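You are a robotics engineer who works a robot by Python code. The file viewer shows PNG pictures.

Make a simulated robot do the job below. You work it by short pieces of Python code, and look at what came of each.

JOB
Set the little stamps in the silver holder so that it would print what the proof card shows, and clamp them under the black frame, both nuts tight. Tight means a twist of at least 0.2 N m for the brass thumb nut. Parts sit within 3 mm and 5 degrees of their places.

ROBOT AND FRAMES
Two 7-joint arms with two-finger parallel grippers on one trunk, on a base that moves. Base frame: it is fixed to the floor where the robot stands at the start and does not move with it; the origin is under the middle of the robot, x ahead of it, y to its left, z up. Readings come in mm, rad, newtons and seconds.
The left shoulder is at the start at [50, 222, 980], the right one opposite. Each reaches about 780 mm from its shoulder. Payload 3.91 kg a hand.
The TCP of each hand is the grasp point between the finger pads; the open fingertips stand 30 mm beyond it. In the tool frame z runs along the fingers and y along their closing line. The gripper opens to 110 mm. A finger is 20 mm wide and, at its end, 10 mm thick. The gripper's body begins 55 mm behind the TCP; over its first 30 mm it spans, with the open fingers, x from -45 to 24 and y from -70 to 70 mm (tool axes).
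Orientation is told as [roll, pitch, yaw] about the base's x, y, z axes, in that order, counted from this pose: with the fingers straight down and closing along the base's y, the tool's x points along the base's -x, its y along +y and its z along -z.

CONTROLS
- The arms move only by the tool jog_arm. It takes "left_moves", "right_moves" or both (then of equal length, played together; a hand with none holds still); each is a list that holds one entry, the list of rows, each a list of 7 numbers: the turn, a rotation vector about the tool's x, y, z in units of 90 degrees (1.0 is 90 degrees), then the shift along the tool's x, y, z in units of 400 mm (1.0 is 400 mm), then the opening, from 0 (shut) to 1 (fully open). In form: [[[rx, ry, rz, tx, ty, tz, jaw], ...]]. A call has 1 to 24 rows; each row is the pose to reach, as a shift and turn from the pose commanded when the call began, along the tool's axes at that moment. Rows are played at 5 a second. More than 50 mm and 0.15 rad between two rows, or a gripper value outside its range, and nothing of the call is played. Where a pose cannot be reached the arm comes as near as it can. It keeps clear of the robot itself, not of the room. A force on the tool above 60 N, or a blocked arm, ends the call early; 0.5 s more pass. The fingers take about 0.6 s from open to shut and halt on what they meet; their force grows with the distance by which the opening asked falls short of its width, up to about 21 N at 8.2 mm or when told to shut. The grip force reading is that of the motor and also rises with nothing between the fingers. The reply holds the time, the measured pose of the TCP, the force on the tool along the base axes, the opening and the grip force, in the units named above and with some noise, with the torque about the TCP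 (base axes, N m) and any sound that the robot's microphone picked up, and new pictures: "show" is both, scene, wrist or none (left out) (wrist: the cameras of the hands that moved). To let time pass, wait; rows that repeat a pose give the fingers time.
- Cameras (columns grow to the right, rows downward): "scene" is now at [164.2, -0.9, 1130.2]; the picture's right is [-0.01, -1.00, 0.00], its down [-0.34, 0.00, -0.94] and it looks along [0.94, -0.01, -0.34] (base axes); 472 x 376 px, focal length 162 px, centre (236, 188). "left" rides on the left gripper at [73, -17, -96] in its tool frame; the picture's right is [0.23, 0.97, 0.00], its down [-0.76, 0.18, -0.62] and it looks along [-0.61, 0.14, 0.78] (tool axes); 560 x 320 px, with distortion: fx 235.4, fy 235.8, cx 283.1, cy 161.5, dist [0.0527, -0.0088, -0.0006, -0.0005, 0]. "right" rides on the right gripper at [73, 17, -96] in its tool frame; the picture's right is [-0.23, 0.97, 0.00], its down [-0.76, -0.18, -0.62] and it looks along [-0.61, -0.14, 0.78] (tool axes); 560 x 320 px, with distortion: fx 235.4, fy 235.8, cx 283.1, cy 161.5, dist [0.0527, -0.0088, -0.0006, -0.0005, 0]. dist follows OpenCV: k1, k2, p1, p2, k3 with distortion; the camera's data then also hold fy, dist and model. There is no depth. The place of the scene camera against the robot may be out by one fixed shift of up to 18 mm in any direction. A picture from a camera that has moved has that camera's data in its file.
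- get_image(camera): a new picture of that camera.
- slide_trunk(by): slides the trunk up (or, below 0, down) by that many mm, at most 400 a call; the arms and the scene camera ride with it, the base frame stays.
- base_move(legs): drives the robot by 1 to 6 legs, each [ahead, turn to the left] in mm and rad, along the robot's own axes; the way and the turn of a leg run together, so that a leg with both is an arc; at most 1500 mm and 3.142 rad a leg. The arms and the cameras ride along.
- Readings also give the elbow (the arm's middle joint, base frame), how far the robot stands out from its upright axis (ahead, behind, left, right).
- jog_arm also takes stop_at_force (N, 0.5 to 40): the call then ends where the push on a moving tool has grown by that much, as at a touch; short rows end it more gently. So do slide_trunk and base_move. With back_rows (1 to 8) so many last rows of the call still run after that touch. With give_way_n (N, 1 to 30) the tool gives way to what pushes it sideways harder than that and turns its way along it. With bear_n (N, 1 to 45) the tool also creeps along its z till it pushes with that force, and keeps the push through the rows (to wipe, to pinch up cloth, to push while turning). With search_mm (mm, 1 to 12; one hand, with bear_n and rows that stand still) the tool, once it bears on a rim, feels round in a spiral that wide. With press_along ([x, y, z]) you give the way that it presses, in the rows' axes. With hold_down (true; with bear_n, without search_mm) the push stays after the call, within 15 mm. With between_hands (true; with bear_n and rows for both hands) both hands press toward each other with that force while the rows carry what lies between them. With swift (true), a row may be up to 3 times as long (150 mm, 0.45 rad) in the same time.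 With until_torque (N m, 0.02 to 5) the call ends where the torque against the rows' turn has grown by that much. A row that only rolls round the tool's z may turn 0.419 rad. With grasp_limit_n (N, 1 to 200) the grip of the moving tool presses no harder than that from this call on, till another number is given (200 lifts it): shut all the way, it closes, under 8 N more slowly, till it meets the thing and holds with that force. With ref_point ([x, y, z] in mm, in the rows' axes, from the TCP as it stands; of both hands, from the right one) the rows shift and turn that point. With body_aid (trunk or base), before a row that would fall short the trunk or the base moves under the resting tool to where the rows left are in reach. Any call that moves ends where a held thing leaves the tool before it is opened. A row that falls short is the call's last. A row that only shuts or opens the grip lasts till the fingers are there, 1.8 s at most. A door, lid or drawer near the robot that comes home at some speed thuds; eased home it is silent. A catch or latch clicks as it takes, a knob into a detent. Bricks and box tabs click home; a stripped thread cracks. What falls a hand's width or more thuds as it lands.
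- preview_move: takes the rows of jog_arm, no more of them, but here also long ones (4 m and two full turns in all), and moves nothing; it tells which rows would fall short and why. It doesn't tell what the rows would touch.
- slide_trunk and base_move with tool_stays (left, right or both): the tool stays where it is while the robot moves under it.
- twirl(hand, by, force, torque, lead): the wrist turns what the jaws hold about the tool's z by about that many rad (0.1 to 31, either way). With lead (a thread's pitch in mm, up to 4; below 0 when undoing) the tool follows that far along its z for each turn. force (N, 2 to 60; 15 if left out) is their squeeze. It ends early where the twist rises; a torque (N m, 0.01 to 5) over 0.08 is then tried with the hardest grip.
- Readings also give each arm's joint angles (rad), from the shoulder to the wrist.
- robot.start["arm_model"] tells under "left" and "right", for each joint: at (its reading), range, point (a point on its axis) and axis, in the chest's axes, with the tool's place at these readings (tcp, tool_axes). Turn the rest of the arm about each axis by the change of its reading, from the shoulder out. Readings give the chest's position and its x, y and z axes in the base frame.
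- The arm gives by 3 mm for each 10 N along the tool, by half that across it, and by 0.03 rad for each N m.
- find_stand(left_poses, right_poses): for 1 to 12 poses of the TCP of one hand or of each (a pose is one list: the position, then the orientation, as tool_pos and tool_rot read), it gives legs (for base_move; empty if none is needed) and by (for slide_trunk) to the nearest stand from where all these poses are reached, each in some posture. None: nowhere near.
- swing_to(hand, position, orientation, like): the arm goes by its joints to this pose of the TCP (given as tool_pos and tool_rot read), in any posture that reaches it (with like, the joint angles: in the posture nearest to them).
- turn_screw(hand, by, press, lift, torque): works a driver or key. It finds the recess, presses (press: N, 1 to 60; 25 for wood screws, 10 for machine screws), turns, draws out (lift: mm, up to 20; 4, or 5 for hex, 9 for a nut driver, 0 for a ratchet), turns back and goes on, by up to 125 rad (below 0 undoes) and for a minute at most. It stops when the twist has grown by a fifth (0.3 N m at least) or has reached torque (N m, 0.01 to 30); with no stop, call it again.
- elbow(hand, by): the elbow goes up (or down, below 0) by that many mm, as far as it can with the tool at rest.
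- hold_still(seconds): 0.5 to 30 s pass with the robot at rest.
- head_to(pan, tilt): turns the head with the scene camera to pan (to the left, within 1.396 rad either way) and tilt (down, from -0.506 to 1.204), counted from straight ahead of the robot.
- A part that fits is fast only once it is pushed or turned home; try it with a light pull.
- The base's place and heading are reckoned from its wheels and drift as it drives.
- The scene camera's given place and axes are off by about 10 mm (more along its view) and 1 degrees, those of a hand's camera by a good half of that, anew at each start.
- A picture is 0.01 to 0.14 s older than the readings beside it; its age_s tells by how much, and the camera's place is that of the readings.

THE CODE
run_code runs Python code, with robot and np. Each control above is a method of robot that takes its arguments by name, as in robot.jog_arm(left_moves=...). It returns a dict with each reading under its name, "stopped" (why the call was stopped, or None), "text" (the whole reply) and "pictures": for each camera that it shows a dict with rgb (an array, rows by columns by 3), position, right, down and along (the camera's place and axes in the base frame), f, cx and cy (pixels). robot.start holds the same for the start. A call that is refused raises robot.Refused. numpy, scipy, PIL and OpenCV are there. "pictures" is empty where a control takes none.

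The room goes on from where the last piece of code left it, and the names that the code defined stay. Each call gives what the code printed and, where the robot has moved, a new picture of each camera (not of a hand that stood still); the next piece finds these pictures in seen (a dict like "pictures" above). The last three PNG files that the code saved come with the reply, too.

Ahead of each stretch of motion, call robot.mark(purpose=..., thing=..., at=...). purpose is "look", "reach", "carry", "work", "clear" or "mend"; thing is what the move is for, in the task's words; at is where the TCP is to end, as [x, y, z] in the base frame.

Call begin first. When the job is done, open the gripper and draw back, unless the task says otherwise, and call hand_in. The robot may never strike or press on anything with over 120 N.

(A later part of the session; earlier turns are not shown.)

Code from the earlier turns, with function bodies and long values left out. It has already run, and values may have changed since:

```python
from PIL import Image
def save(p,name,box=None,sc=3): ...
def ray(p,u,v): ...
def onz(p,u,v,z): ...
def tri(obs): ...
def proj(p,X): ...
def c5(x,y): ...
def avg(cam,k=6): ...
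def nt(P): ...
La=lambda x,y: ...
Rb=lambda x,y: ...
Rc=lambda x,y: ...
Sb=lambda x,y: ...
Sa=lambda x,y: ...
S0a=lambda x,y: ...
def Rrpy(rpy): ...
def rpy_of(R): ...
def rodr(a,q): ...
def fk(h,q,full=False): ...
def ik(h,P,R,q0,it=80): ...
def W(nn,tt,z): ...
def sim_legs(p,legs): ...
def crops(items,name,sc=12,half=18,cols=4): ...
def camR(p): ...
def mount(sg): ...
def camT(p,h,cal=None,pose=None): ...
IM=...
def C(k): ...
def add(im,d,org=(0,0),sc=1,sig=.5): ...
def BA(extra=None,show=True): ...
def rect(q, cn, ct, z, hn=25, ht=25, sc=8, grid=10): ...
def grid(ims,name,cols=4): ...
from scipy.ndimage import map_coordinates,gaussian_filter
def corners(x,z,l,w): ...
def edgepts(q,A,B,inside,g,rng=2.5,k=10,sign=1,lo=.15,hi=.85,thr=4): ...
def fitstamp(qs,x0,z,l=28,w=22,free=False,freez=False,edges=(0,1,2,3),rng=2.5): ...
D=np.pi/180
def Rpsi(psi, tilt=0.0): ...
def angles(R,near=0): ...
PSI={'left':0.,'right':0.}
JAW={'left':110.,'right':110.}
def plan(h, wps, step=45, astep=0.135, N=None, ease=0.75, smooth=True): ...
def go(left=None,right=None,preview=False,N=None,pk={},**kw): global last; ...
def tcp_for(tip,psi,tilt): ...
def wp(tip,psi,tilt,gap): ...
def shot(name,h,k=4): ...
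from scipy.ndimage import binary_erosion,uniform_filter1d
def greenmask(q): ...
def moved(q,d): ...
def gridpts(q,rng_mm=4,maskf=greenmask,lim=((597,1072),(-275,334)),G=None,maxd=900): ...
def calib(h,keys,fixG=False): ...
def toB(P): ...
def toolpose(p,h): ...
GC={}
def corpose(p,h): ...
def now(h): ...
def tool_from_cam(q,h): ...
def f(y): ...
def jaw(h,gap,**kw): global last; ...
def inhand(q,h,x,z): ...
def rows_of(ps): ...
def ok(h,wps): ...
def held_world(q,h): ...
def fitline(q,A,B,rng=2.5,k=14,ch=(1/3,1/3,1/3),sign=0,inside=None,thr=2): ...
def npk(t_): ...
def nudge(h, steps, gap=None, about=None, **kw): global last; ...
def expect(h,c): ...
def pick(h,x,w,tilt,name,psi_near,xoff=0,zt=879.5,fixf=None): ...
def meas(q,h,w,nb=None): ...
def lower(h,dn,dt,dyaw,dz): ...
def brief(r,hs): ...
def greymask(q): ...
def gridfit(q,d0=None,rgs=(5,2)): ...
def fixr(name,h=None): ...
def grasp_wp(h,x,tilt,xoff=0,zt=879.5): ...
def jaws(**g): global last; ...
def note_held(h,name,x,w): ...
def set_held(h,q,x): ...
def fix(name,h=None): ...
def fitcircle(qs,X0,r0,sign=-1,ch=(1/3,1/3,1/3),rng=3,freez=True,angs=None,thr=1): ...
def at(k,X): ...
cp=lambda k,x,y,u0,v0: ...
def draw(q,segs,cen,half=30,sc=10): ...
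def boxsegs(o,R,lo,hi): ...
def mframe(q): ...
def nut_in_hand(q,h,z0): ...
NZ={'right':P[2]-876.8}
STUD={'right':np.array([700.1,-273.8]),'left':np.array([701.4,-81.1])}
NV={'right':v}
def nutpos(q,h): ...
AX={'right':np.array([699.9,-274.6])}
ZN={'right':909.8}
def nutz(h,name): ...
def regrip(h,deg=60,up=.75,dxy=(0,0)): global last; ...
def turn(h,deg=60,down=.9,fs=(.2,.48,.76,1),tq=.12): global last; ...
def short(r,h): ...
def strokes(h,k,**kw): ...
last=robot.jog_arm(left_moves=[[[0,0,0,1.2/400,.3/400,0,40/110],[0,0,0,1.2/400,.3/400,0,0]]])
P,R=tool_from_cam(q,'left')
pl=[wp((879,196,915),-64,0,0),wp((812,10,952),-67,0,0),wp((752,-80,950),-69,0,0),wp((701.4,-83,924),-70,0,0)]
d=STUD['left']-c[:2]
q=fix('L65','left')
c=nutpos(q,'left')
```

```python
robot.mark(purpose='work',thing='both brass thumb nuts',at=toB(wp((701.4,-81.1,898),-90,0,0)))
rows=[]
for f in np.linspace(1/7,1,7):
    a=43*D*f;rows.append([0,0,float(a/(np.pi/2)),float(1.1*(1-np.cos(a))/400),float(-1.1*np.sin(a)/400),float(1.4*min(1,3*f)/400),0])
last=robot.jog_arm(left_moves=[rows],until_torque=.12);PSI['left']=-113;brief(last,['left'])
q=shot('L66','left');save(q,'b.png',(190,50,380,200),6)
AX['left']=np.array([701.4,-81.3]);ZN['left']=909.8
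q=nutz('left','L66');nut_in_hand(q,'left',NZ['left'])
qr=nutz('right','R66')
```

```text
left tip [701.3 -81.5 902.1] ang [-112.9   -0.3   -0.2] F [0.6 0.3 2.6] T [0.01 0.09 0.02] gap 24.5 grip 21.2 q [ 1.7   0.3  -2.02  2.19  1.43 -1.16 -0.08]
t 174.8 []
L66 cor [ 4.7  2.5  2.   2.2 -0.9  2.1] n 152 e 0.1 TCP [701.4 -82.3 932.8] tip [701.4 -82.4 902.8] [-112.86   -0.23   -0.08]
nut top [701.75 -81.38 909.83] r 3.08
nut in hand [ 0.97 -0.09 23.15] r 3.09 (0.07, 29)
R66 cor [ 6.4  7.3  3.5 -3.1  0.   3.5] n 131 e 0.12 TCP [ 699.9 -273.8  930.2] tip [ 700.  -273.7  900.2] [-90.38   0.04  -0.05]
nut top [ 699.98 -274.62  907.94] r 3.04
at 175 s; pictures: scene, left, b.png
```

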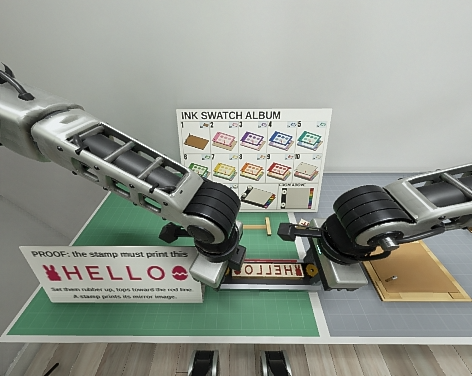

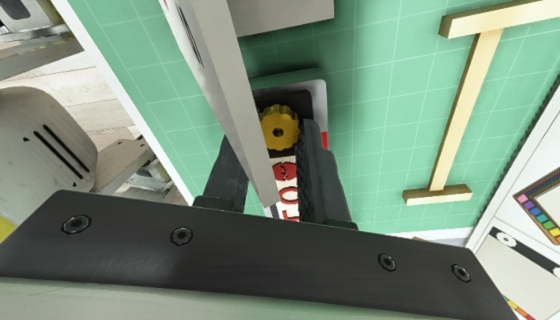

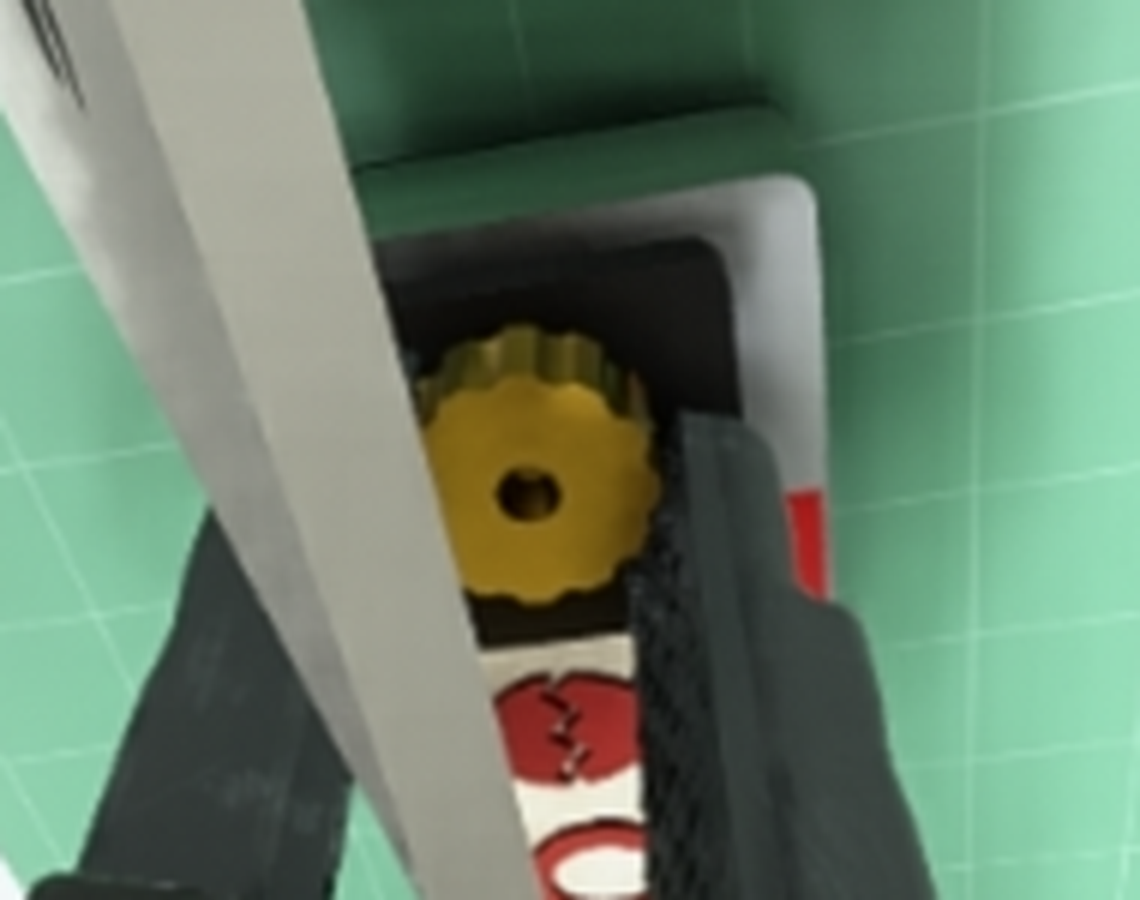

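```python
RNG={'left':(-63.4,-117.4),'right':(-60.4,-120.4)};PEND={'left':np.zeros(3),'right':np.zeros(3)}
def aim(h,q,depth=8.0):
    P,R=tool_from_cam(q,h);tip=P+30*R[:,2];PSI[h]=angles(R,PSI[h])[0]
    PEND[h]=np.clip(np.r_[AX[h],ZN[h]-depth]-tip,-1.5,1.5)*[.7,.7,.6]
def regrip2(hs,up=.6):
    global last
    mv={};o=34/110
    for h in hs:
        a=float(-(RNG[h][0]-PSI[h])/90);R=Rpsi(PSI[h]);v=[float(x) for x in R.T@(PEND[h]+[0,0,up])/400];PEND[h]=np.zeros(3)
        mv[h+'_moves']=[[[0,0,0,0,0,0,o]]+[[0,0,a*f,*[x*f for x in v],o] for f in(.33,.7,1)]+[[0,0,a,*v,0]]];PSI[h]=RNG[h][0];JAW[h]=0
    last=robot.jog_arm(**mv);return last
def turn2(hs,down=.8,fs=(.2,.48,.76,1),tq=.13):
    global last
    mv={h+'_moves':[[[0,0,float((PSI[h]-RNG[h][1])/90*f),0,0,float(down*min(1,2*f)/400),0] for f in fs]] for h in hs}
    last=robot.jog_arm(**mv,until_torque=tq)
    for h in hs: PSI[h]=RNG[h][1] if not last['stopped'] else last[h+'_tool_rot'][2]/D-12.3
    return last
def strokes2(hs,k,**kw):
    for i in range(k):
        a=regrip2(hs)
        if a['stopped'] or any(not 22<a[h+'_finger_gap']<28 or np.linalg.norm(a[h+'_contact_force'])>9 for h in hs): print('halt',[short(a,h) for h in hs]);return False
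        b=turn2(hs,**kw);print(' | '.join(short(b,h) for h in hs))
        if b['stopped'] or any(abs(b[h+'_torque'][2])>.12 or np.linalg.norm(b[h+'_contact_force'])>10 for h in hs): return False
    return True
aim('left',q);PEND['left'][1]=1.2;aim('right',qr);PEND['right'][2]-=.6
B=['left','right']
okk=strokes2(B,4)
ql=nutz('left','L67');qr=nutz('right','R67');aim('left',ql);aim('right',qr)
crops([(ql,280,130),(qr,280,135)],'a.png',sc=7,half=55,cols=2)
```

```text
F[2.8 2.3 4.5] Tz 0.02 gap 24.1 yaw -117.7 t 178.4   | F[-2.5 -0.8  2.1] Tz 0.03 gap 24.3 yaw -120.6 t 178.4  
F[-0.2 -2.9  1. ] Tz 0.05 gap 24.1 yaw -117.9 t 181.7   | F[-0.4  0.9 -0.7] Tz 0.01 gap 24.3 yaw -120.7 t 181.7  
F[-0.5 -3.1  0.4] Tz 0.03 gap 24.2 yaw -117.6 t 185.2   | F[ 0.9  3.4 -0.1] Tz 0.0 gap 24.3 yaw -120.6 t 185.2  
F[ 2.3 -1.2  4.6] Tz 0.04 gap 24.6 yaw -117.5 t 188.5   | F[-2.9  2.7  2.8] Tz 0.03 gap 24.3 yaw -120.7 t 188.5  
L67 cor [ 5.2  3.4  2.8  1.1 -1.8  2.2] n 148 e 0.1 TCP [702.3 -80.9 931.3] tip [702.3 -81.1 901.3] [-117.22   -0.45   -0.23]
nut top [701.96 -81.47 908.79] r 3.03
R67 cor [ 7.   6.8  3.2 -2.9  0.7  1.7] n 120 e 0.12 TCP [ 699.5 -274.7  929.3] tip [ 699.5 -274.6  899.3] [-120.55    0.14    0.04]
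nut top [ 699.56 -274.27  907.79] r 2.91
at 189 s; pictures: scene, right, left, a.png
```

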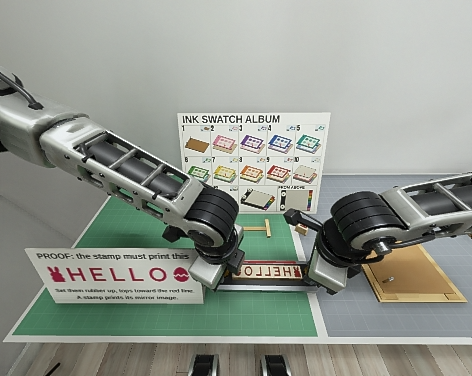

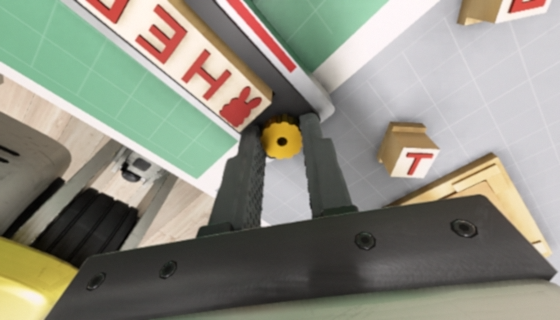

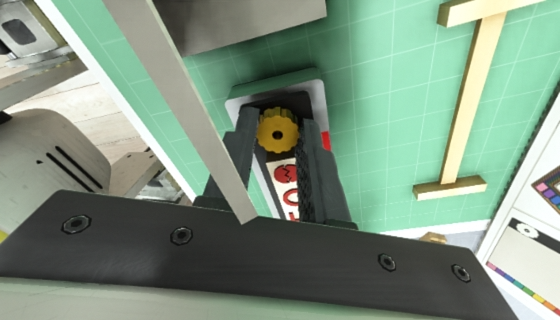

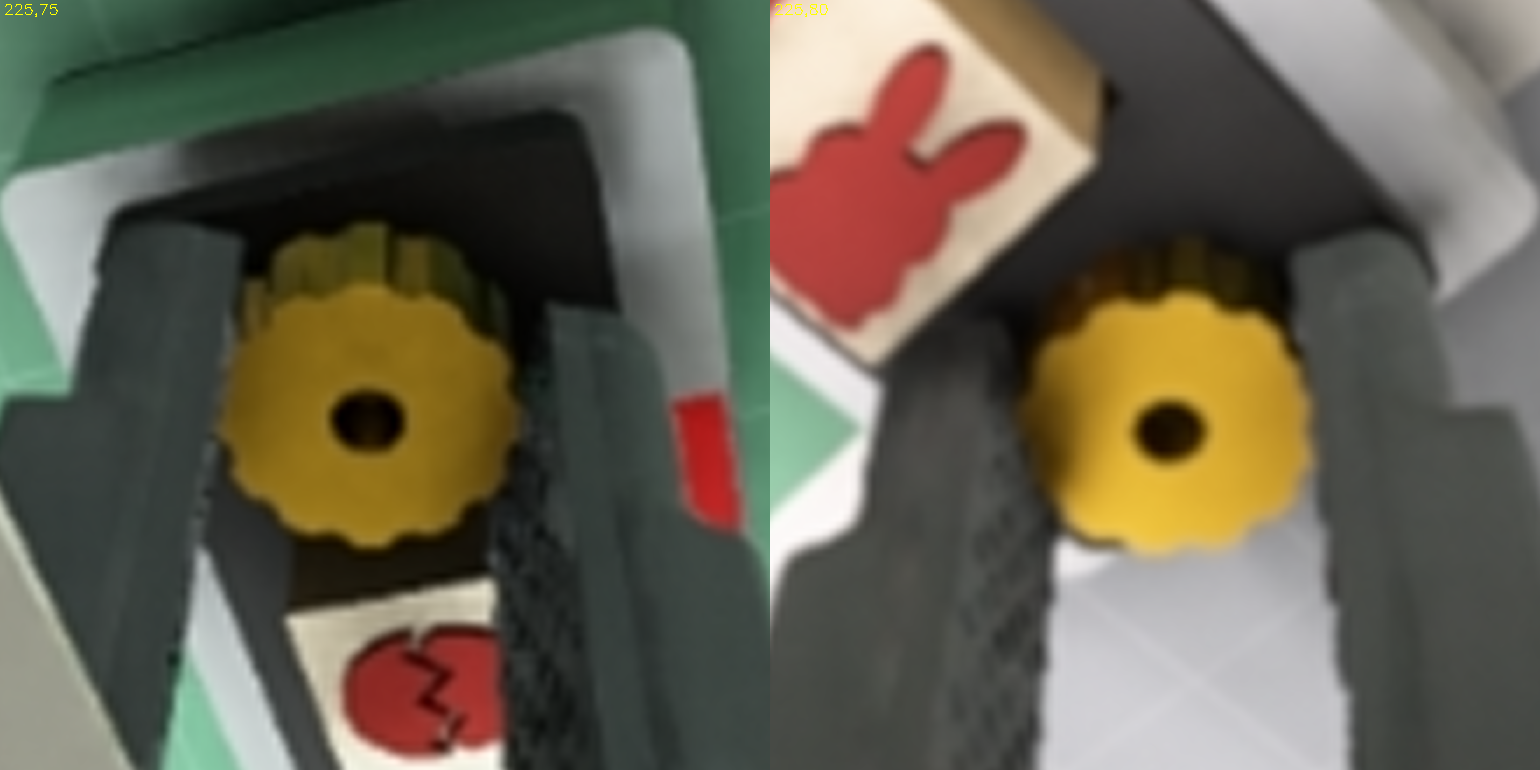

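```python
AX['left']=np.array([701.6,-81.3]);aim('left',ql)
okk=strokes2(B,6,down=.75)
ql=nutz('left','L68');qr=nutz('right','R68');aim('left',ql);aim('right',qr)
```

```text
F[ 3.1  0.6 -0.7] Tz 0.0 gap 24.6 yaw -117.6 t 192.1   | F[-3.1 -0.9  1.6] Tz 0.0 gap 24.3 yaw -120.0 t 192.1  
F[ 0.9 -0.4  1.3] Tz 0.0 gap 24.3 yaw -117.8 t 195.2   | F[-3.1 -0.5  3.6] Tz 0.0 gap 24.4 yaw -120.1 t 195.2  
F[ 1.  -2.2  2.6] Tz 0.03 gap 24.0 yaw -118.0 t 198.9   | F[2.9 0.2 0.3] Tz 0.02 gap 24.3 yaw -120.5 t 198.9  
F[ 1.8  4.2 -0.1] Tz 0.03 gap 24.1 yaw -118.0 t 202.1   | F[2.3 0.9 0.1] Tz -0.05 gap 24.3 yaw -120.6 t 202.1  
F[0.6 0.9 2.7] Tz 0.02 gap 24.6 yaw -118.0 t 205.2   | F[-0.5 -1.   2.3] Tz 0.02 gap 23.8 yaw -120.4 t 205.2  
F[ 3.1 -1.2  1.6] Tz 0.02 gap 24.6 yaw -117.9 t 208.6   | F[-0.6  2.1 -0.5] Tz 0.02 gap 23.8 yaw -120.3 t 208.6  
L68 cor [ 4.9  2.7  2.6  0.7 -0.7  2.9] n 142 e 0.09 TCP [701.1 -81.5 929.2] tip [701.  -81.7 899.2] [-117.61   -0.26   -0.02]
nut top [701.07 -81.13 908.85] r 3.06
R68 cor [ 4.8  7.2  4.2 -0.6  2.1  1.6] n 117 e 0.12 TCP [ 700.1 -274.7  927. ] tip [ 700.2 -274.8  897. ] [-120.37    0.05   -0.18]
nut top [ 700.05 -274.75  906.37] r 2.91
at 209 s; pictures: scene
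```

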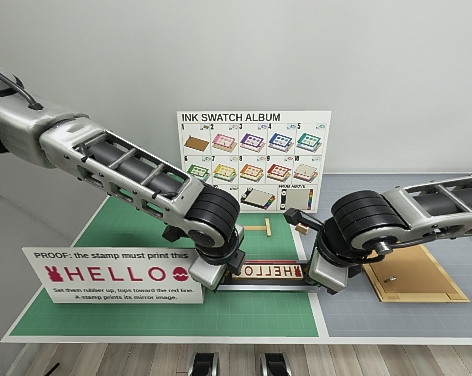

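```python
okk=strokes2(['left'],7,down=.7)
ql=nutz('left','L69')
jaw('left',34)
ql=nutz('left','L70');aim('left',ql)
crops([(GC['L65'],280,130),(GC['L67'],280,130),(GC['L69'],280,130),(ql,280,130)],'a.png',sc=8,half=45,cols=2)
```

```text
F[-0.5 -3.4  0.4] Tz 0.02 gap 24.1 yaw -117.7 t 211.7  
F[1.4 0.2 3.3] Tz -0.03 gap 24.1 yaw -117.8 t 214.9  
F[ 3.4  1.2 -0.2] Tz 0.06 gap 24.2 yaw -117.6 t 218.9  
F[0.8 1.6 0.8] Tz 0.03 gap 24.2 yaw -117.6 t 222.1  
F[ 0.2 -0.9  0.1] Tz 0.04 gap 24.2 yaw -117.9 t 225.3  
F[0.2 0.7 3.9] Tz 0.03 gap 23.9 yaw -117.6 t 228.4  
F[ 2.7 -0.1  4.9] Tz 0.03 gap 23.9 yaw -117.6 t 232.0  
L69 cor [ 5.1  3.8  1.3  2.1 -1.1  5.2] n 139 e 0.1 TCP [702.1 -81.3 929.7] tip [702.  -81.3 899.7] [-117.26   -0.2     0.16]
nut top [701.83 -81.37 907.11] r 3.06
left tip [703.9 -80.2 897.3] ang [-117.4   -0.1    0.3] F [ 0.4  0.1 -0.1] T [-0.01 -0.01 -0.03] gap 33.9 grip 0.1 q [ 1.64  0.31 -2.03  2.17  1.37 -1.17 -0.17]
t 232.9 []
L70 cor [ 3.   2.9  3.6 -0.4 -3.1 -0.1] n 134 e 0.1 TCP [701.9 -81.1 929.6] tip [701.8 -81.2 899.6] [-117.74   -0.21    0.16]
nut top [701.87 -81.39 907.05] r 3.12
at 233 s; pictures: scene, left, a.png
```

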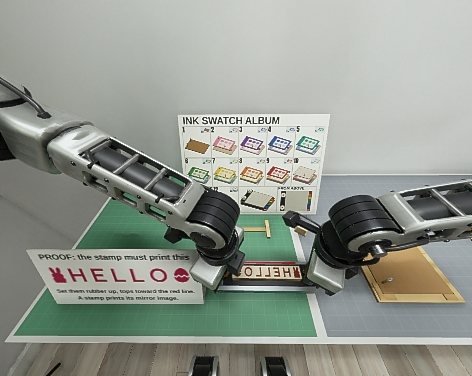

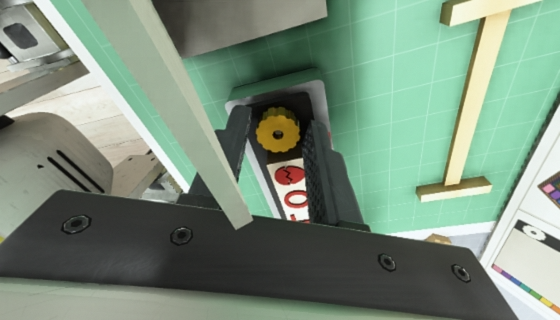

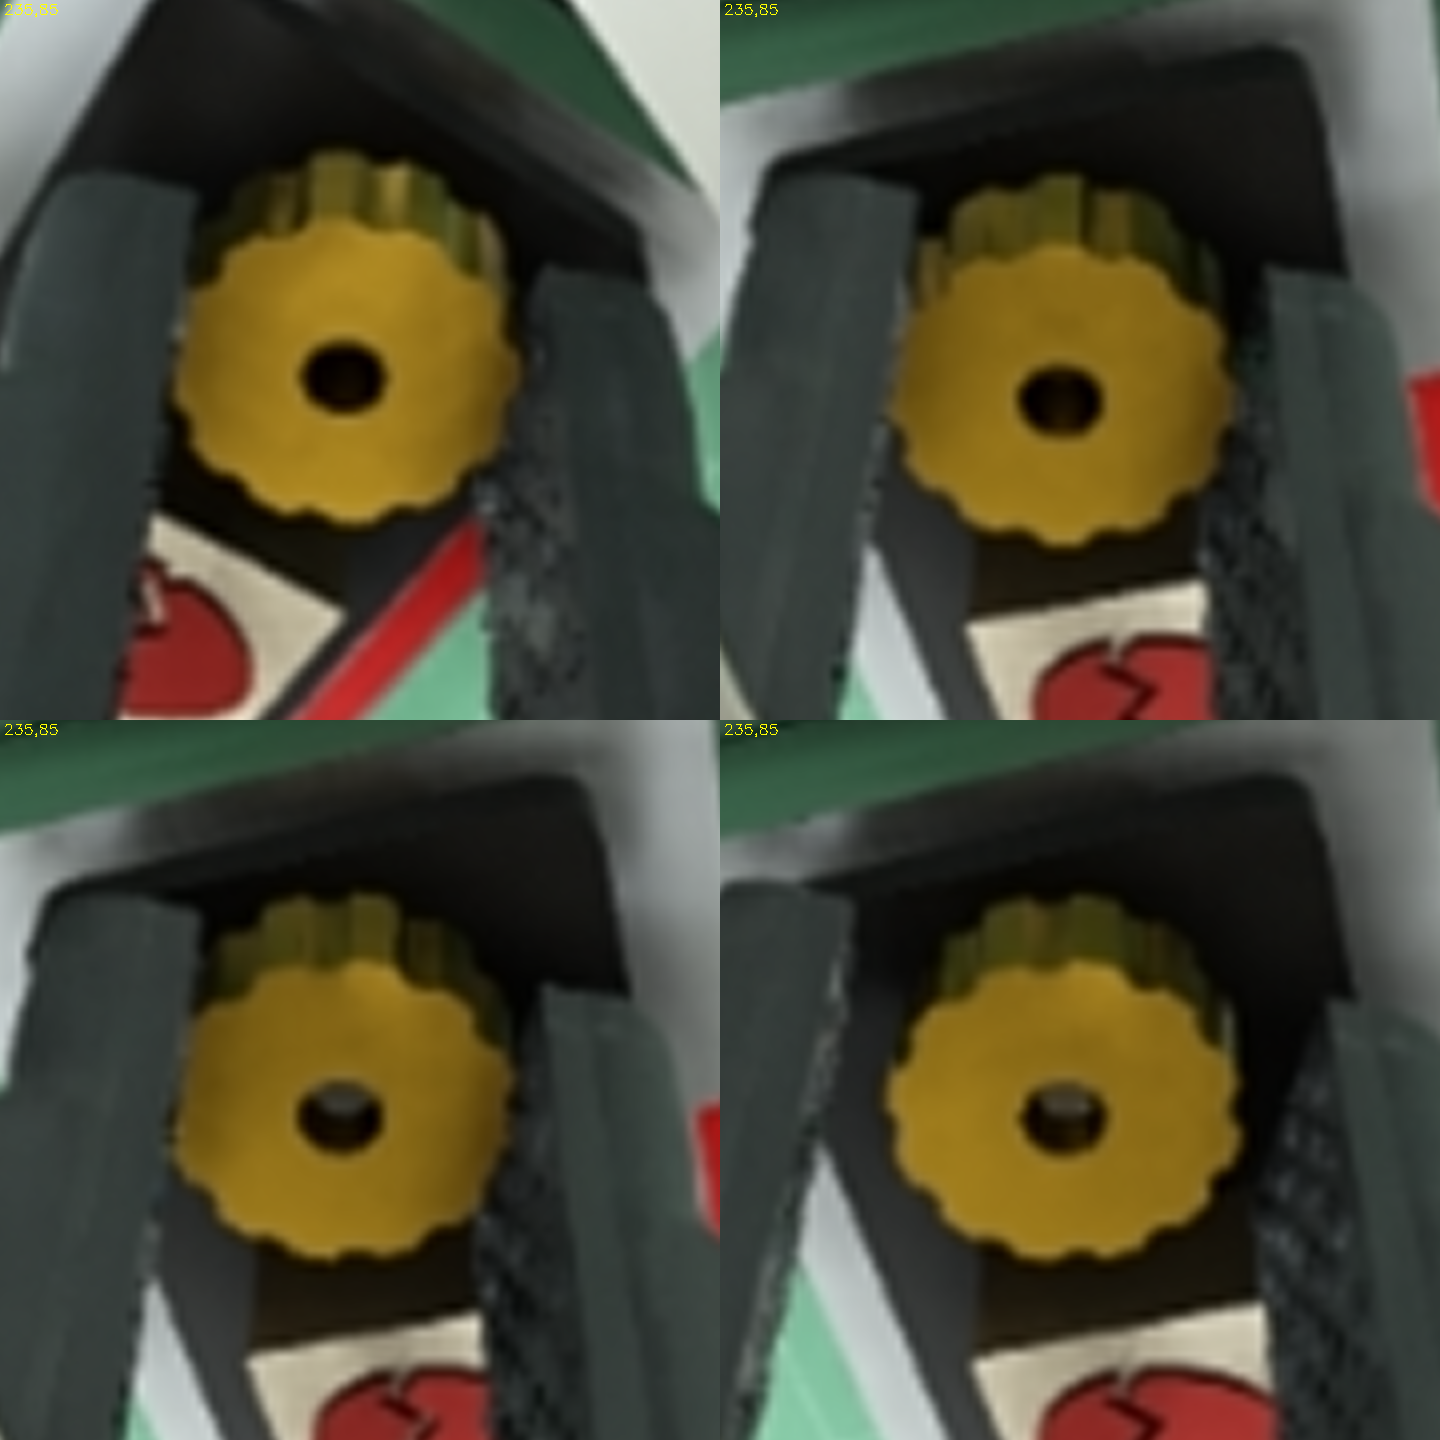

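```python
qr=nutz('right','R70');aim('right',qr)
okk=strokes2(B,4,down=.7)
ql=nutz('left','L71');qr=nutz('right','R71');aim('left',ql);aim('right',qr)
if okk:
    okk=strokes2(B,4,down=.6,fs=tuple(np.linspace(0,1,11)[1:]))
    ql=nutz('left','L72');qr=nutz('right','R72');aim('left',ql);aim('right',qr)
```

```text
R70 cor [ 6.1  5.8  4.  -1.1  2.5  1.6] n 119 e 0.12 TCP [ 700.2 -274.5  927. ] tip [ 700.2 -274.6  897. ] [-120.16   -0.03   -0.17]
nut top [ 699.99 -274.68  906.11] r 2.96
F[ 0.6 -0.   4.5] Tz 0.0 gap 23.9 yaw -117.4 t 236.1   | F[-3.2  1.4  2.7] Tz 0.01 gap 23.7 yaw -120.5 t 236.1  
F[ 4.1 -0.4  0.8] Tz 0.04 gap 24.5 yaw -117.4 t 239.7   | F[-1.8  2.   0.6] Tz 0.05 gap 23.7 yaw -120.4 t 239.7  
F[4.4 0.5 0.4] Tz 0.03 gap 24.5 yaw -117.3 t 242.8   | F[-2.7  2.2  2.2] Tz 0.03 gap 23.7 yaw -120.7 t 242.8  
F[ 1.5 -1.  -0.4] Tz 0.01 gap 23.9 yaw -117.4 t 247.0   | F[-3.2  1.   1.8] Tz 0.06 gap 23.7 yaw -120.7 t 247.0  
L71 cor [ 4.9  3.3  1.9  0.9 -3.5  2.8] n 137 e 0.1 TCP [701.5 -81.4 928.7] tip [701.3 -81.6 898.7] [-117.16   -0.52    0.12]
nut top [701.34 -81.22 907.05] r 3.1
R71 cor [ 6.4  6.7  3.6  0.3 -1.7  2.3] n 82 e 0.1 TCP [ 698.9 -275.3  928.4] tip [ 699.  -275.3  898.4] [-120.62    0.24   -0.23]
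nut top [ 699.56 -274.27  906.27] r 3.1
F[ 1.6 -1.9 -1.2] Tz 0.0 gap 23.9 yaw -117.2 t 251.7   | F[-0.9 -0.6  0.9] Tz 0.02 gap 23.7 yaw -120.3 t 251.7  
F[1.2 0.9 3. ] Tz 0.01 gap 24.3 yaw -117.6 t 256.1   | F[-2.9 -2.2 -0.6] Tz 0.05 gap 23.7 yaw -120.3 t 256.1  
F[-0.2 -0.3  0.4] Tz 0.0 gap 24.5 yaw -117.5 t 260.7   | F[0.2 0.3 0.2] Tz 0.06 gap 23.7 yaw -120.4 t 260.7  
F[ 1.7 -0.4  0.3] Tz -0.03 gap 24.0 yaw -98.5 t 266.0 stopped in row 7 (right hand): the torque grew by the amount asked; the commanded pose is now the measured one  | F[-0.2  0.7 -0.4] Tz -0.11 gap 23.7 yaw -98.8 t 266.0 stopped in row 7 (right hand): the torque grew by the amount asked; the commanded pose is now the measured one 
L72 cor [ 5.1  3.2  2.6  0.5 -4.2  2.3] n 99 e 0.09 TCP [701.2 -80.  928.7] tip [701.3 -80.2 898.7] [-98.28  -0.25  -0.17]
nut top [706.06 -80.87 904.38] r 7.19
R72 cor [ 6.5  7.9  4.9 -2.4 -0.7  0.9] n 117 e 0.12 TCP [ 700.4 -274.5  928. ] tip [ 700.5 -274.5  898. ] [-98.77   0.02  -0.15]
nut top [ 700.13 -274.69  903.72] r 3.12
at 266 s; pictures: scene, right, left
```

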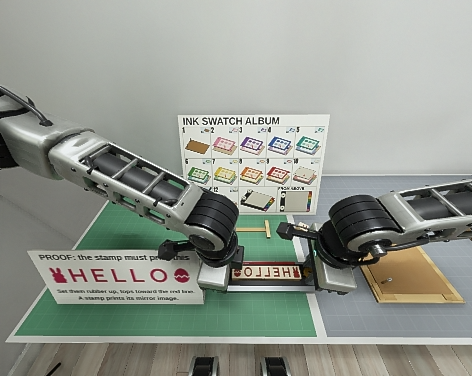

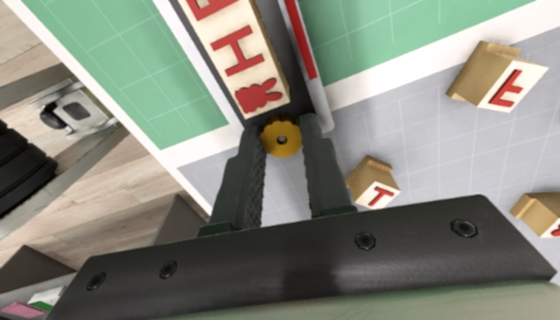

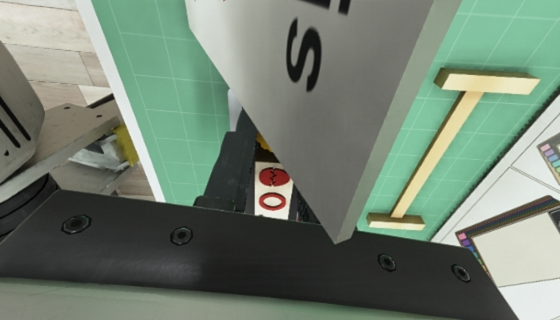

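```python
ZN.update(left=906.,right=905.3);PEND['left'][:]=0;PEND['right'][:]=0
slow=tuple(np.linspace(0,1,11)[1:])
b=turn2(['left'],down=.2,fs=(.25,.5,.75,1));print(short(b,'left'))
if not b['stopped'] and abs(b['left_torque'][2])<.12:
    PEND['left']=np.array([0,-.3,-.6])
    okk=strokes2(['left'],6,down=.7,fs=slow)
brief(last,B)
```

```text
F[0.1 0.7 0.9] Tz 0.06 gap 24.0 yaw -117.1 t 267.9  
F[ 0.1 -0.1  0.8] Tz -0.06 gap 24.1 yaw -116.1 t 275.2 stopped in row 10 (left hand): the torque grew by the amount asked; the commanded pose is now the measured one 
left tip [702.6 -81.3 898.3] ang [-116.    -0.1   -0.2] F [ 0.1 -0.1  0.8] T [ 0.03  0.01 -0.06] gap 24.1 grip 20.5 q [ 1.62  0.31 -2.03  2.17  1.34 -1.18 -0.13]
right tip [ 699.6 -274.2  898.8] ang [-98.5  -0.1  -0.2] F [0.4 0.8 0.4] T [-0.08 -0.    0.  ] gap 23.7 grip 20.9 q [ 1.46  0.86 -1.95  2.38 -1.97  1.31  0.16]
t 275.2 ['stopped in row 10 (left hand): the torque grew by the amount asked; th']
at 275 s; pictures: scene, left
```

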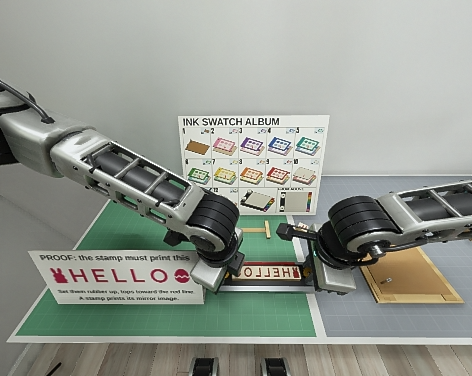

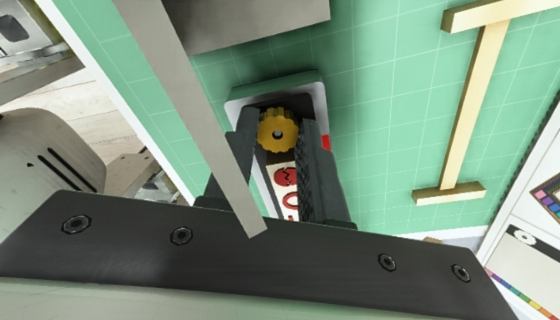

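```python
a=regrip2(B,up=0);print([short(a,h) for h in B])
def tighten(hs,deg):
    global last
    last=robot.jog_arm(**{h+'_moves':[[[0,0,float(deg[h]/90*f),0,0,0,0] for f in(.5,1)]] for h in hs})
    for h in hs: PSI[h]-=deg[h]
    print(' | '.join(short(last,h) for h in B));return last
todo=list(B)
for i in range(8):
    b=tighten(todo,{h:5 for h in todo})
    todo=[h for h in todo if abs(b[h+'_torque'][2])<.3]
    if not todo or b['stopped']: break
```

```text
['F[-0.4  0.4  0.5] Tz 0.05 gap 24.5 yaw -63.1 t 277.2  ', 'F[ 0.9 -0.2  0.2] Tz 0.01 gap 24.3 yaw -60.3 t 277.2  ']
F[-0.9 -0.5  0.4] Tz 0.07 gap 24.5 yaw -68.3 t 278.2   | F[-0.3  1.8  0.5] Tz 0.06 gap 23.7 yaw -65.3 t 278.2  
F[ 2.5 -0.3  0. ] Tz 0.05 gap 24.4 yaw -73.2 t 279.3   | F[-0.8 -0.3 -0.1] Tz 0.16 gap 23.7 yaw -70.0 t 279.3  
F[ 0.9  0.1 -0.1] Tz 0.04 gap 24.0 yaw -78.1 t 280.1   | F[-2.9 -2.3  0. ] Tz 0.21 gap 24.0 yaw -75.1 t 280.1  
F[-0.3  0.1 -0.6] Tz 0.11 gap 24.0 yaw -83.0 t 280.8   | F[-1.2  0.1  0.9] Tz 0.18 gap 24.0 yaw -80.0 t 280.8  
F[2.5 0.5 0.3] Tz 0.15 gap 24.0 yaw -87.9 t 281.8   | F[ 0.8 -0.3 -0.4] Tz 0.1 gap 24.1 yaw -85.5 t 281.8  
F[ 3.1 -0.9  0.1] Tz 0.21 gap 24.0 yaw -92.6 t 282.4   | F[-3.3 -1.1 -0.1] Tz 0.08 gap 24.1 yaw -90.2 t 282.4  
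F[ 3.4 -0.1  0.1] Tz 0.26 gap 24.0 yaw -97.6 t 283.1   | F[-1.1  0.   0.6] Tz 0.04 gap 24.3 yaw -95.5 t 283.1  
F[ 4.3 -0.8  0.2] Tz 0.21 gap 24.0 yaw -103.0 t 284.1   | F[-1.2  1.   0.5] Tz 0.12 gap 24.0 yaw -100.1 t 284.1
at 284 s; pictures: scene, left
```

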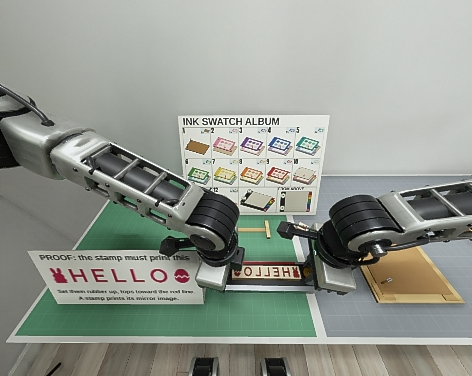

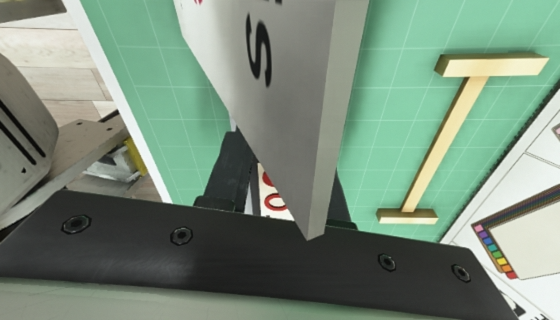

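```python
print(last['text'][-420:])
def lobes(q,h,z=None,angs=None):
    z=z or ZN[h];c=fitcircle([q],(*AX[h],z),2.95,ch=(.7,.5,-.8),freez=False,rng=4)[0][:3]
    g=np.asarray(q['rgb'],float)@[.7,.5,-.8];an=np.arange(0,360,2.)*D;rs=np.arange(11.7,13.3,.2)
    uv=proj(q,(c+rs[None,:,None]*np.c_[np.cos(an),np.sin(an),0*an][:,None]).reshape(-1,3))
    v=map_coordinates(g,[uv[:,1],uv[:,0]],order=1).reshape(len(an),-1).mean(1);v=v-uniform_filter1d(v,15,mode='wrap')
    f=(v*np.exp(12j*an)).mean();return round(float(np.angle(f)/12/D%30),1),round(float(abs(f)),1)
qr=fix('R73','right')
for k in('R59','R68','R71','R72','R73'): print(k,lobes(GC[k],'right',{'R59':908.5,'R68':906.4,'R71':906}.get(k,905)))
grid([rect(GC[k],*AX['right'],905,24,24,12) for k in('R71','R72','R73')],'a.png',3)
```

```text
5.7, 1196.3]
left joints allow a turn about the tool's z of: [3.142, -3.316]
right joints allow a turn about the tool's z of: [2.967, -3.316]
trunk travel left (down, up): [-469.0, 14.0]
robot x, y, heading: [442.6, -34.3, 0.214]
stands out: [398.0, 293.0, 365.0, 504.0]
chest position: [442.1, -33.8, 1226.3]
chest axes: [[0.977, 0.2133, -0.0002], [-0.2133, 0.977, 0.0], [0.0002, 0.0, 1.0]]
head pan, tilt: [0.0, 0.801]
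R73 cor [ 6.4  7.5  3.5 -2.5 -0.3  2.9] n 120 e 0.1 TCP [ 700.4 -274.9  928.8] tip [ 700.5 -274.9  898.8] [-99.95   0.09  -0.11]
R59 (10.1, 6.2)
R68 (3.0, 7.9)
R71 (0.2, 8.0)
R72 (21.2, 4.7)
R73 (19.5, 4.3)
at 284 s; pictures: a.png
```

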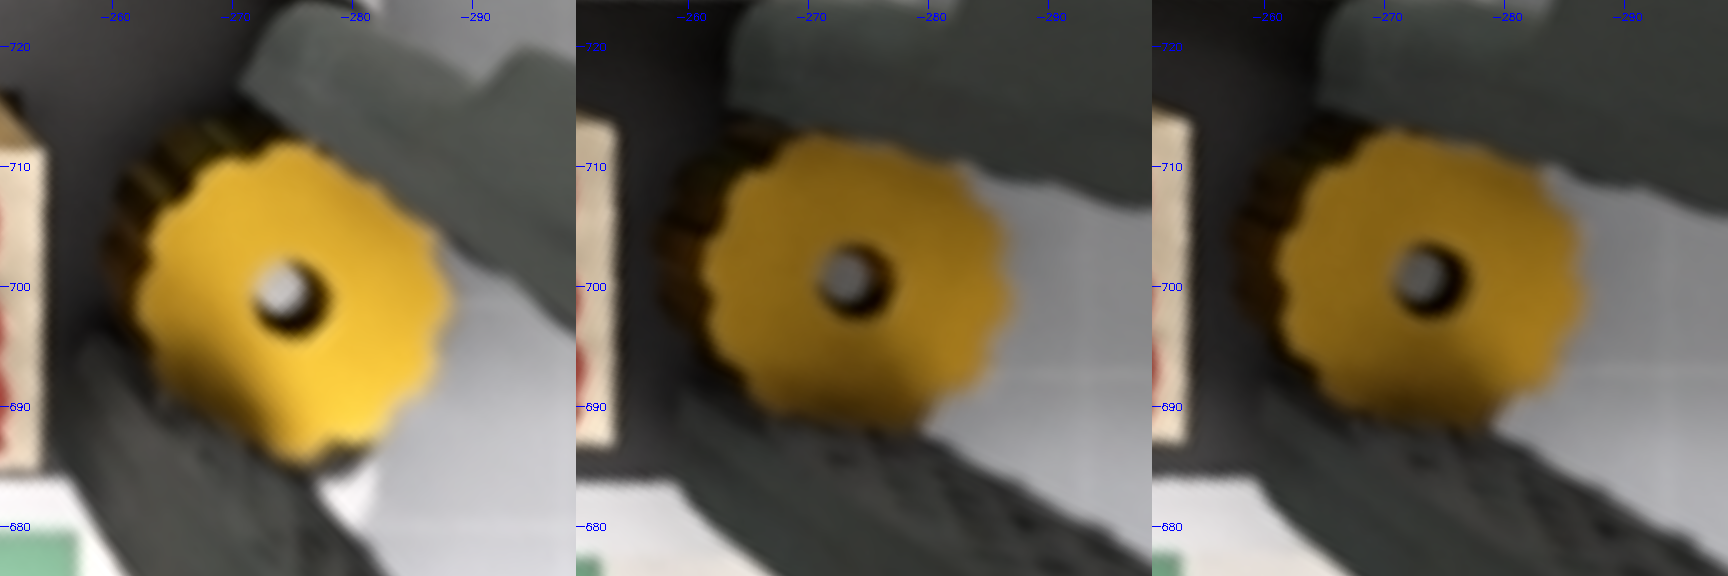

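```python
PEND['right']=np.array([-.4,.3,-4.0]);a=regrip2(['right'],up=0);print(short(a,'right'))
ZN['right']=905.
qr=fix('R74','right');print('phase',lobes(qr,'right'))
last=robot.jog_arm(right_moves=[[[0,0,float(d/90),0,0,0,0] for d in np.arange(2.5,45.1,2.5)]],until_torque=.27);brief(last,['right'])
qr=fix('R75','right');print('phase',lobes(qr,'right'))
grid([rect(GC[k],*AX['right'],905,24,24,12) for k in('R73','R74','R75')],'a.png',3)
```

```text
F[-0.4 -0.4 -0.3] Tz 0.09 gap 24.1 yaw -60.4 t 286.1  
R74 cor [4.5 7.4 3.7 1.4 2.1 2.4] n 111 e 0.08 TCP [ 701.4 -274.7  924.1] tip [ 701.3 -274.6  894.1] [-60.29   0.16   0.01]
phase (20.4, 4.8)
right tip [ 696.5 -274.6  893.6] ang [-104.9    0.3    0.3] F [-3.   0.9  3.1] T [0.02 0.09 0.25] gap 24.2 grip 20.9 q [ 1.44  0.86 -1.94  2.37 -1.97  1.31  0.26]
t 290.4 []
R75 cor [ 7.4  7.7  3.9 -0.1 -2.2  4.8] n 117 e 0.11 TCP [ 699.6 -274.5  923.8] tip [ 699.6 -274.3  893.8] [-104.71    0.27    0.09]
phase (19.3, 5.7)
at 290 s; pictures: scene, right, a.png
```

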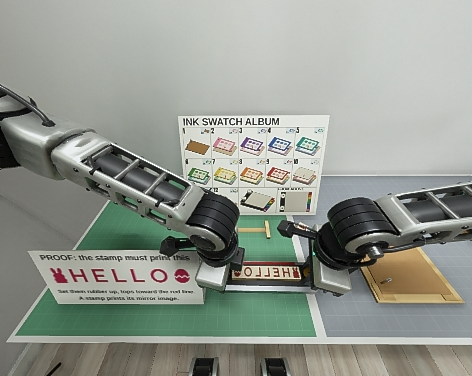

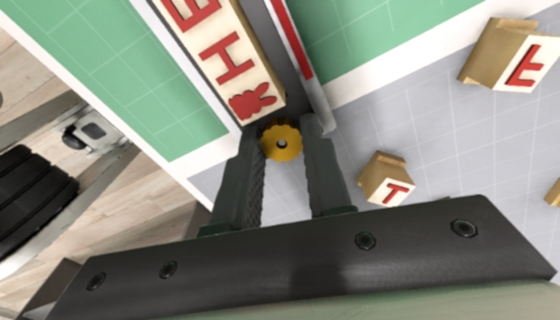

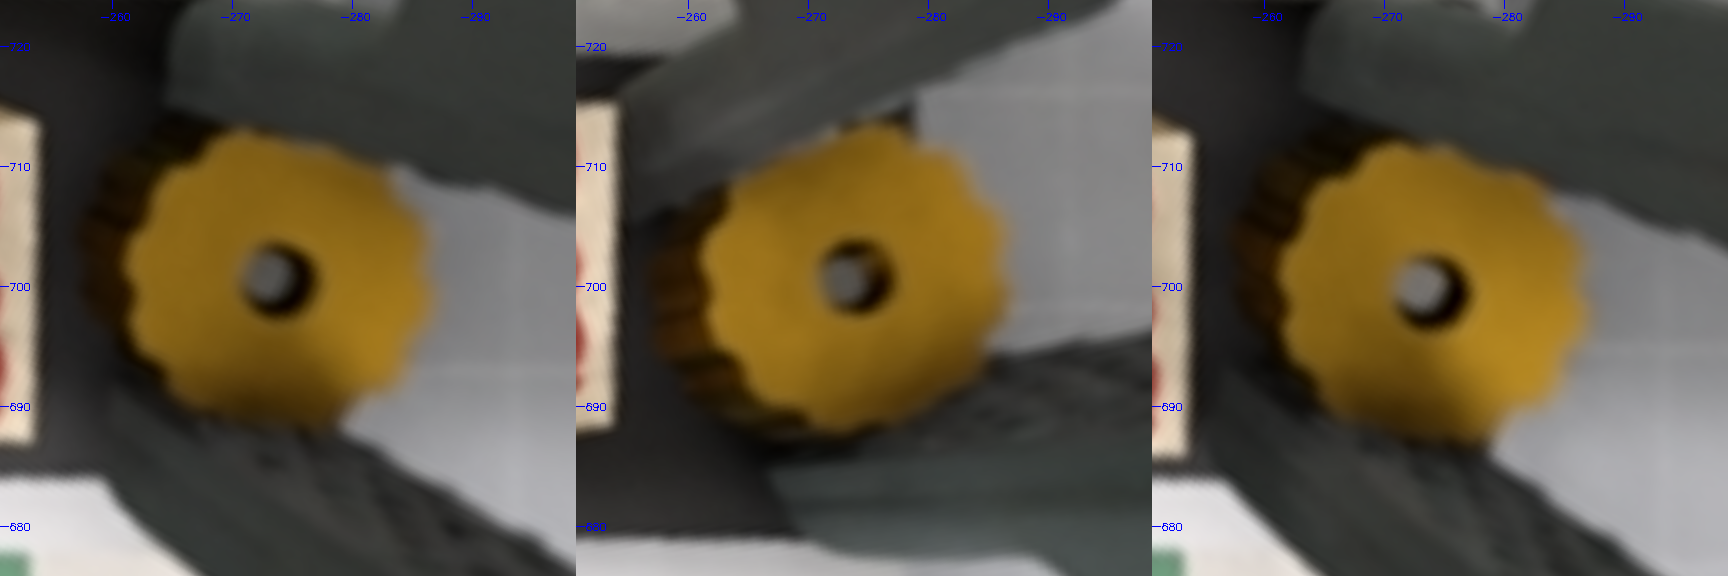

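```python
ZN['left']=905.6
o=34/110;a=float(-(RNG['left'][0]-PSI['left'])/90)
lr=[[0,0,0,0,0,0,o]]+[[0,0,a*f,0,0,3*f/400,o] for f in(.33,.7,1)]+[[0,0,a,0,0,3/400,0]]
last=robot.jog_arm(left_moves=[lr],right_moves=[[[0,0,0,0,0,0,38/110]]*5]);PSI['left']=RNG['left'][0];JAW['right']=38;brief(last,B)
ql=fix('L76','left');print('phase',lobes(ql,'left'))
qr=fix('R76','right');print('phase right',lobes(qr,'right'))
for k in('L67','L69','L71'): print(k,lobes(GC[k],'left',{'L67':909,'L69':907.1,'L71':906.6}[k]))
grid([rect(ql,*AX['left'],905.6,24,24,12),rect(qr,*AX['right'],905,24,24,12)],'a.png',2)
```

```text
left tip [701.8 -80.6 895.9] ang [-63.   -0.1  -0.3] F [ 0.1 -0.3 -0.6] T [ 0.03 -0.05  0.06] gap 23.8 grip 20.7 q [ 1.52  0.34 -1.96  2.16  1.29 -1.26  0.77]
right tip [ 702.8 -273.   893.6] ang [-105.3   -0.1   -0.5] F [0.2 0.2 0.3] T [-0.02  0.01  0.01] gap 38.3 grip 0.0 q [ 1.44  0.86 -1.95  2.37 -1.99  1.31  0.28]
t 292.3 []
L76 cor [ 5.4  3.8  2.2  0.8 -2.6  1.5] n 93 e 0.04 TCP [701.9 -80.1 925.5] tip [702.  -80.  895.5] [-63.08  -0.01  -0.23]
phase (20.4, 8.2)
R76 cor [ 5.3  6.4  4.2 -0.5 -0.7  3.3] n 128 e 0.12 TCP [ 700.4 -274.1  923.8] tip [ 700.6 -274.3  893.8] [-105.38   -0.12   -0.46]
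phase right (18.8, 7.9)
L67 (16.0, 6.9)
L69 (5.0, 6.7)
L71 (29.6, 5.7)
at 292 s; pictures: scene, right, left, a.png
```

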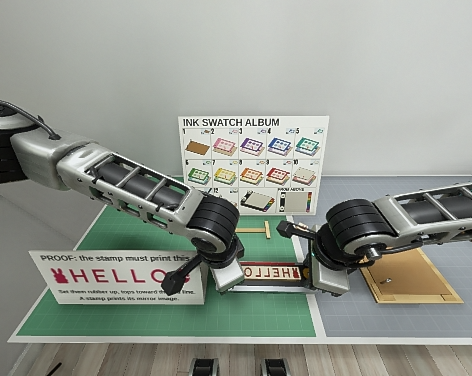

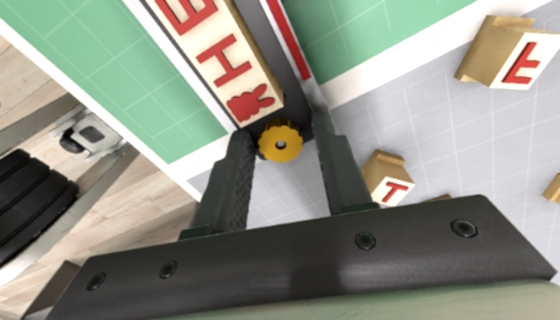

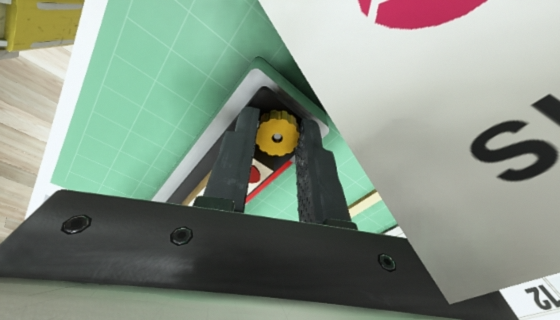

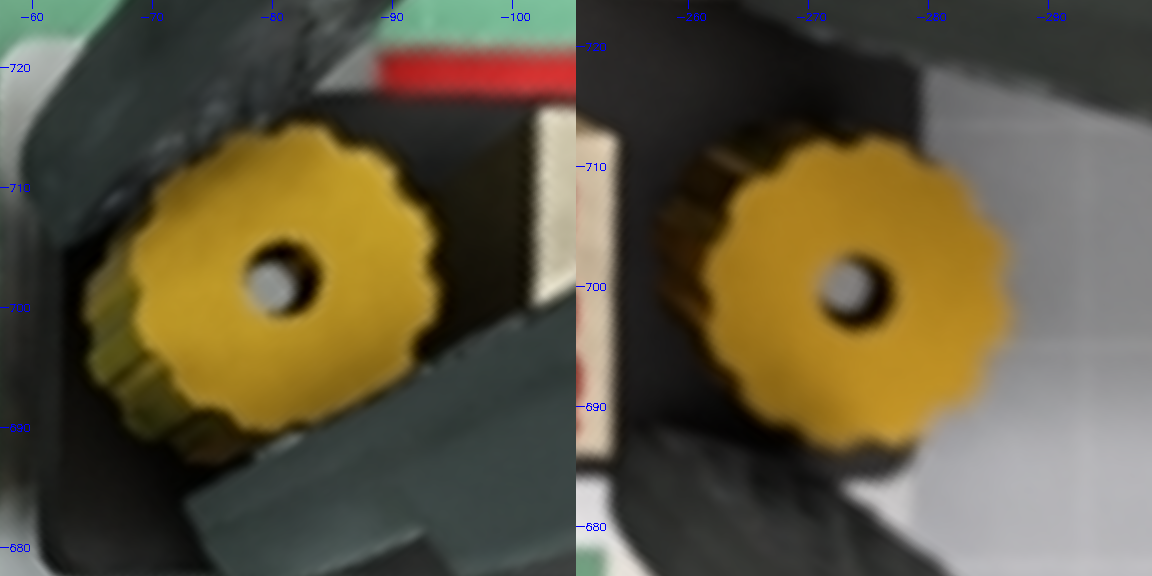

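```python
last=robot.jog_arm(left_moves=[[[0,0,float(d/90),0,0,0,0] for d in(2.5,5,7.5,10,12.5)]]);brief(last,['left'])
ql=fix('L77','left');print('phase',lobes(ql,'left'))
```

```text
left tip [702.1 -79.9 896.3] ang [-75.2  -0.5  -0. ] F [-0.8  1.1 -0.5] T [-0.   -0.01  0.26] gap 23.7 grip 21.3 q [ 1.54  0.35 -1.98  2.17  1.3  -1.24  0.56]
t 293.6 []
L77 cor [ 5.4  3.7  1.4  1.3 -4.5  4.2] n 75 e 0.05 TCP [702.  -79.7 925.5] tip [702.1 -79.9 895.5] [-75.03  -0.47  -0.12]
phase (17.4, 6.9)
at 294 s; pictures: scene, left
```

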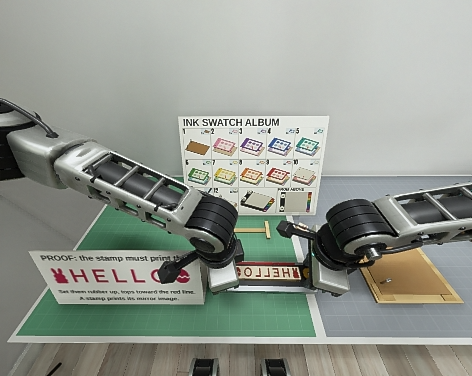

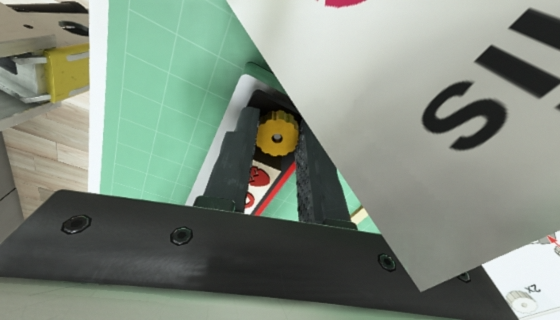

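```python
last=robot.jog_arm(left_moves=[[[0,0,float(d/90),0,0,0,0] for d in(2,4,6)]]);brief(last,['left'])
ql=fix('L78','left');print('phase',lobes(ql,'left'))
robot.mark(purpose='clear',thing='both brass thumb nuts',at=toB(wp((740,60,1080),-80,0,60)))
jaw('left',38)
ql=fix('L79','left');print('phase',lobes(ql,'left'))
qr=fix('R79','right');print('phase right',lobes(qr,'right'))
pl=[wp((702,-80.5,930),PSI['left'],0,38),wp((720,-88,1030),-82,0,50),wp((770,90,1085),-80,0,70)]
pr=[wp((700.6,-275,930),PSI['right'],0,38),wp((745,-330,1000),-98,0,50),wp((770,-470,1040),-90,0,70)]
go(left=pl,right=pr,preview=True,pk=dict(step=28))
```

```text
left tip [703.5 -79.5 894.6] ang [-81.3  -0.3  -0.2] F [0.3 0.2 0. ] T [ 0.02 -0.04  0.29] gap 23.7 grip 21.1 q [ 1.56  0.34 -2.    2.17  1.31 -1.22  0.46]
t 294.6 []
L78 cor [ 4.1  3.4  2.3 -0.4 -3.8  1. ] n 66 e 0.06 TCP [702.1 -79.6 925.5] tip [702.2 -79.9 895.5] [-81.43  -0.43  -0.14]
phase (11.5, 5.5)
left tip [702.1 -79.9 895.5] ang [-81.5  -0.4  -0.1] F [-0.2 -0.7  0. ] T [-0.02 -0.02 -0.02] gap 37.8 grip 0.0 q [ 1.56  0.34 -2.    2.17  1.31 -1.22  0.46]
t 295.1 []
L79 cor [ 4.1  3.4  2.4  0.2 -4.3  1.5] n 58 e 0.06 TCP [702.  -79.6 925.6] tip [702.1 -79.8 895.6] [-81.42  -0.39  -0.18]
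phase (11.3, 9.4)
R79 cor [ 5.2  6.5  4.1 -1.  -0.4  3.2] n 128 e 0.13 TCP [ 700.4 -274.2  923.9] tip [ 700.6 -274.3  893.9] [-105.39   -0.14   -0.47]
phase right (18.8, 7.6)
14 every row is in reach
at 295 s; pictures: scene, left
```

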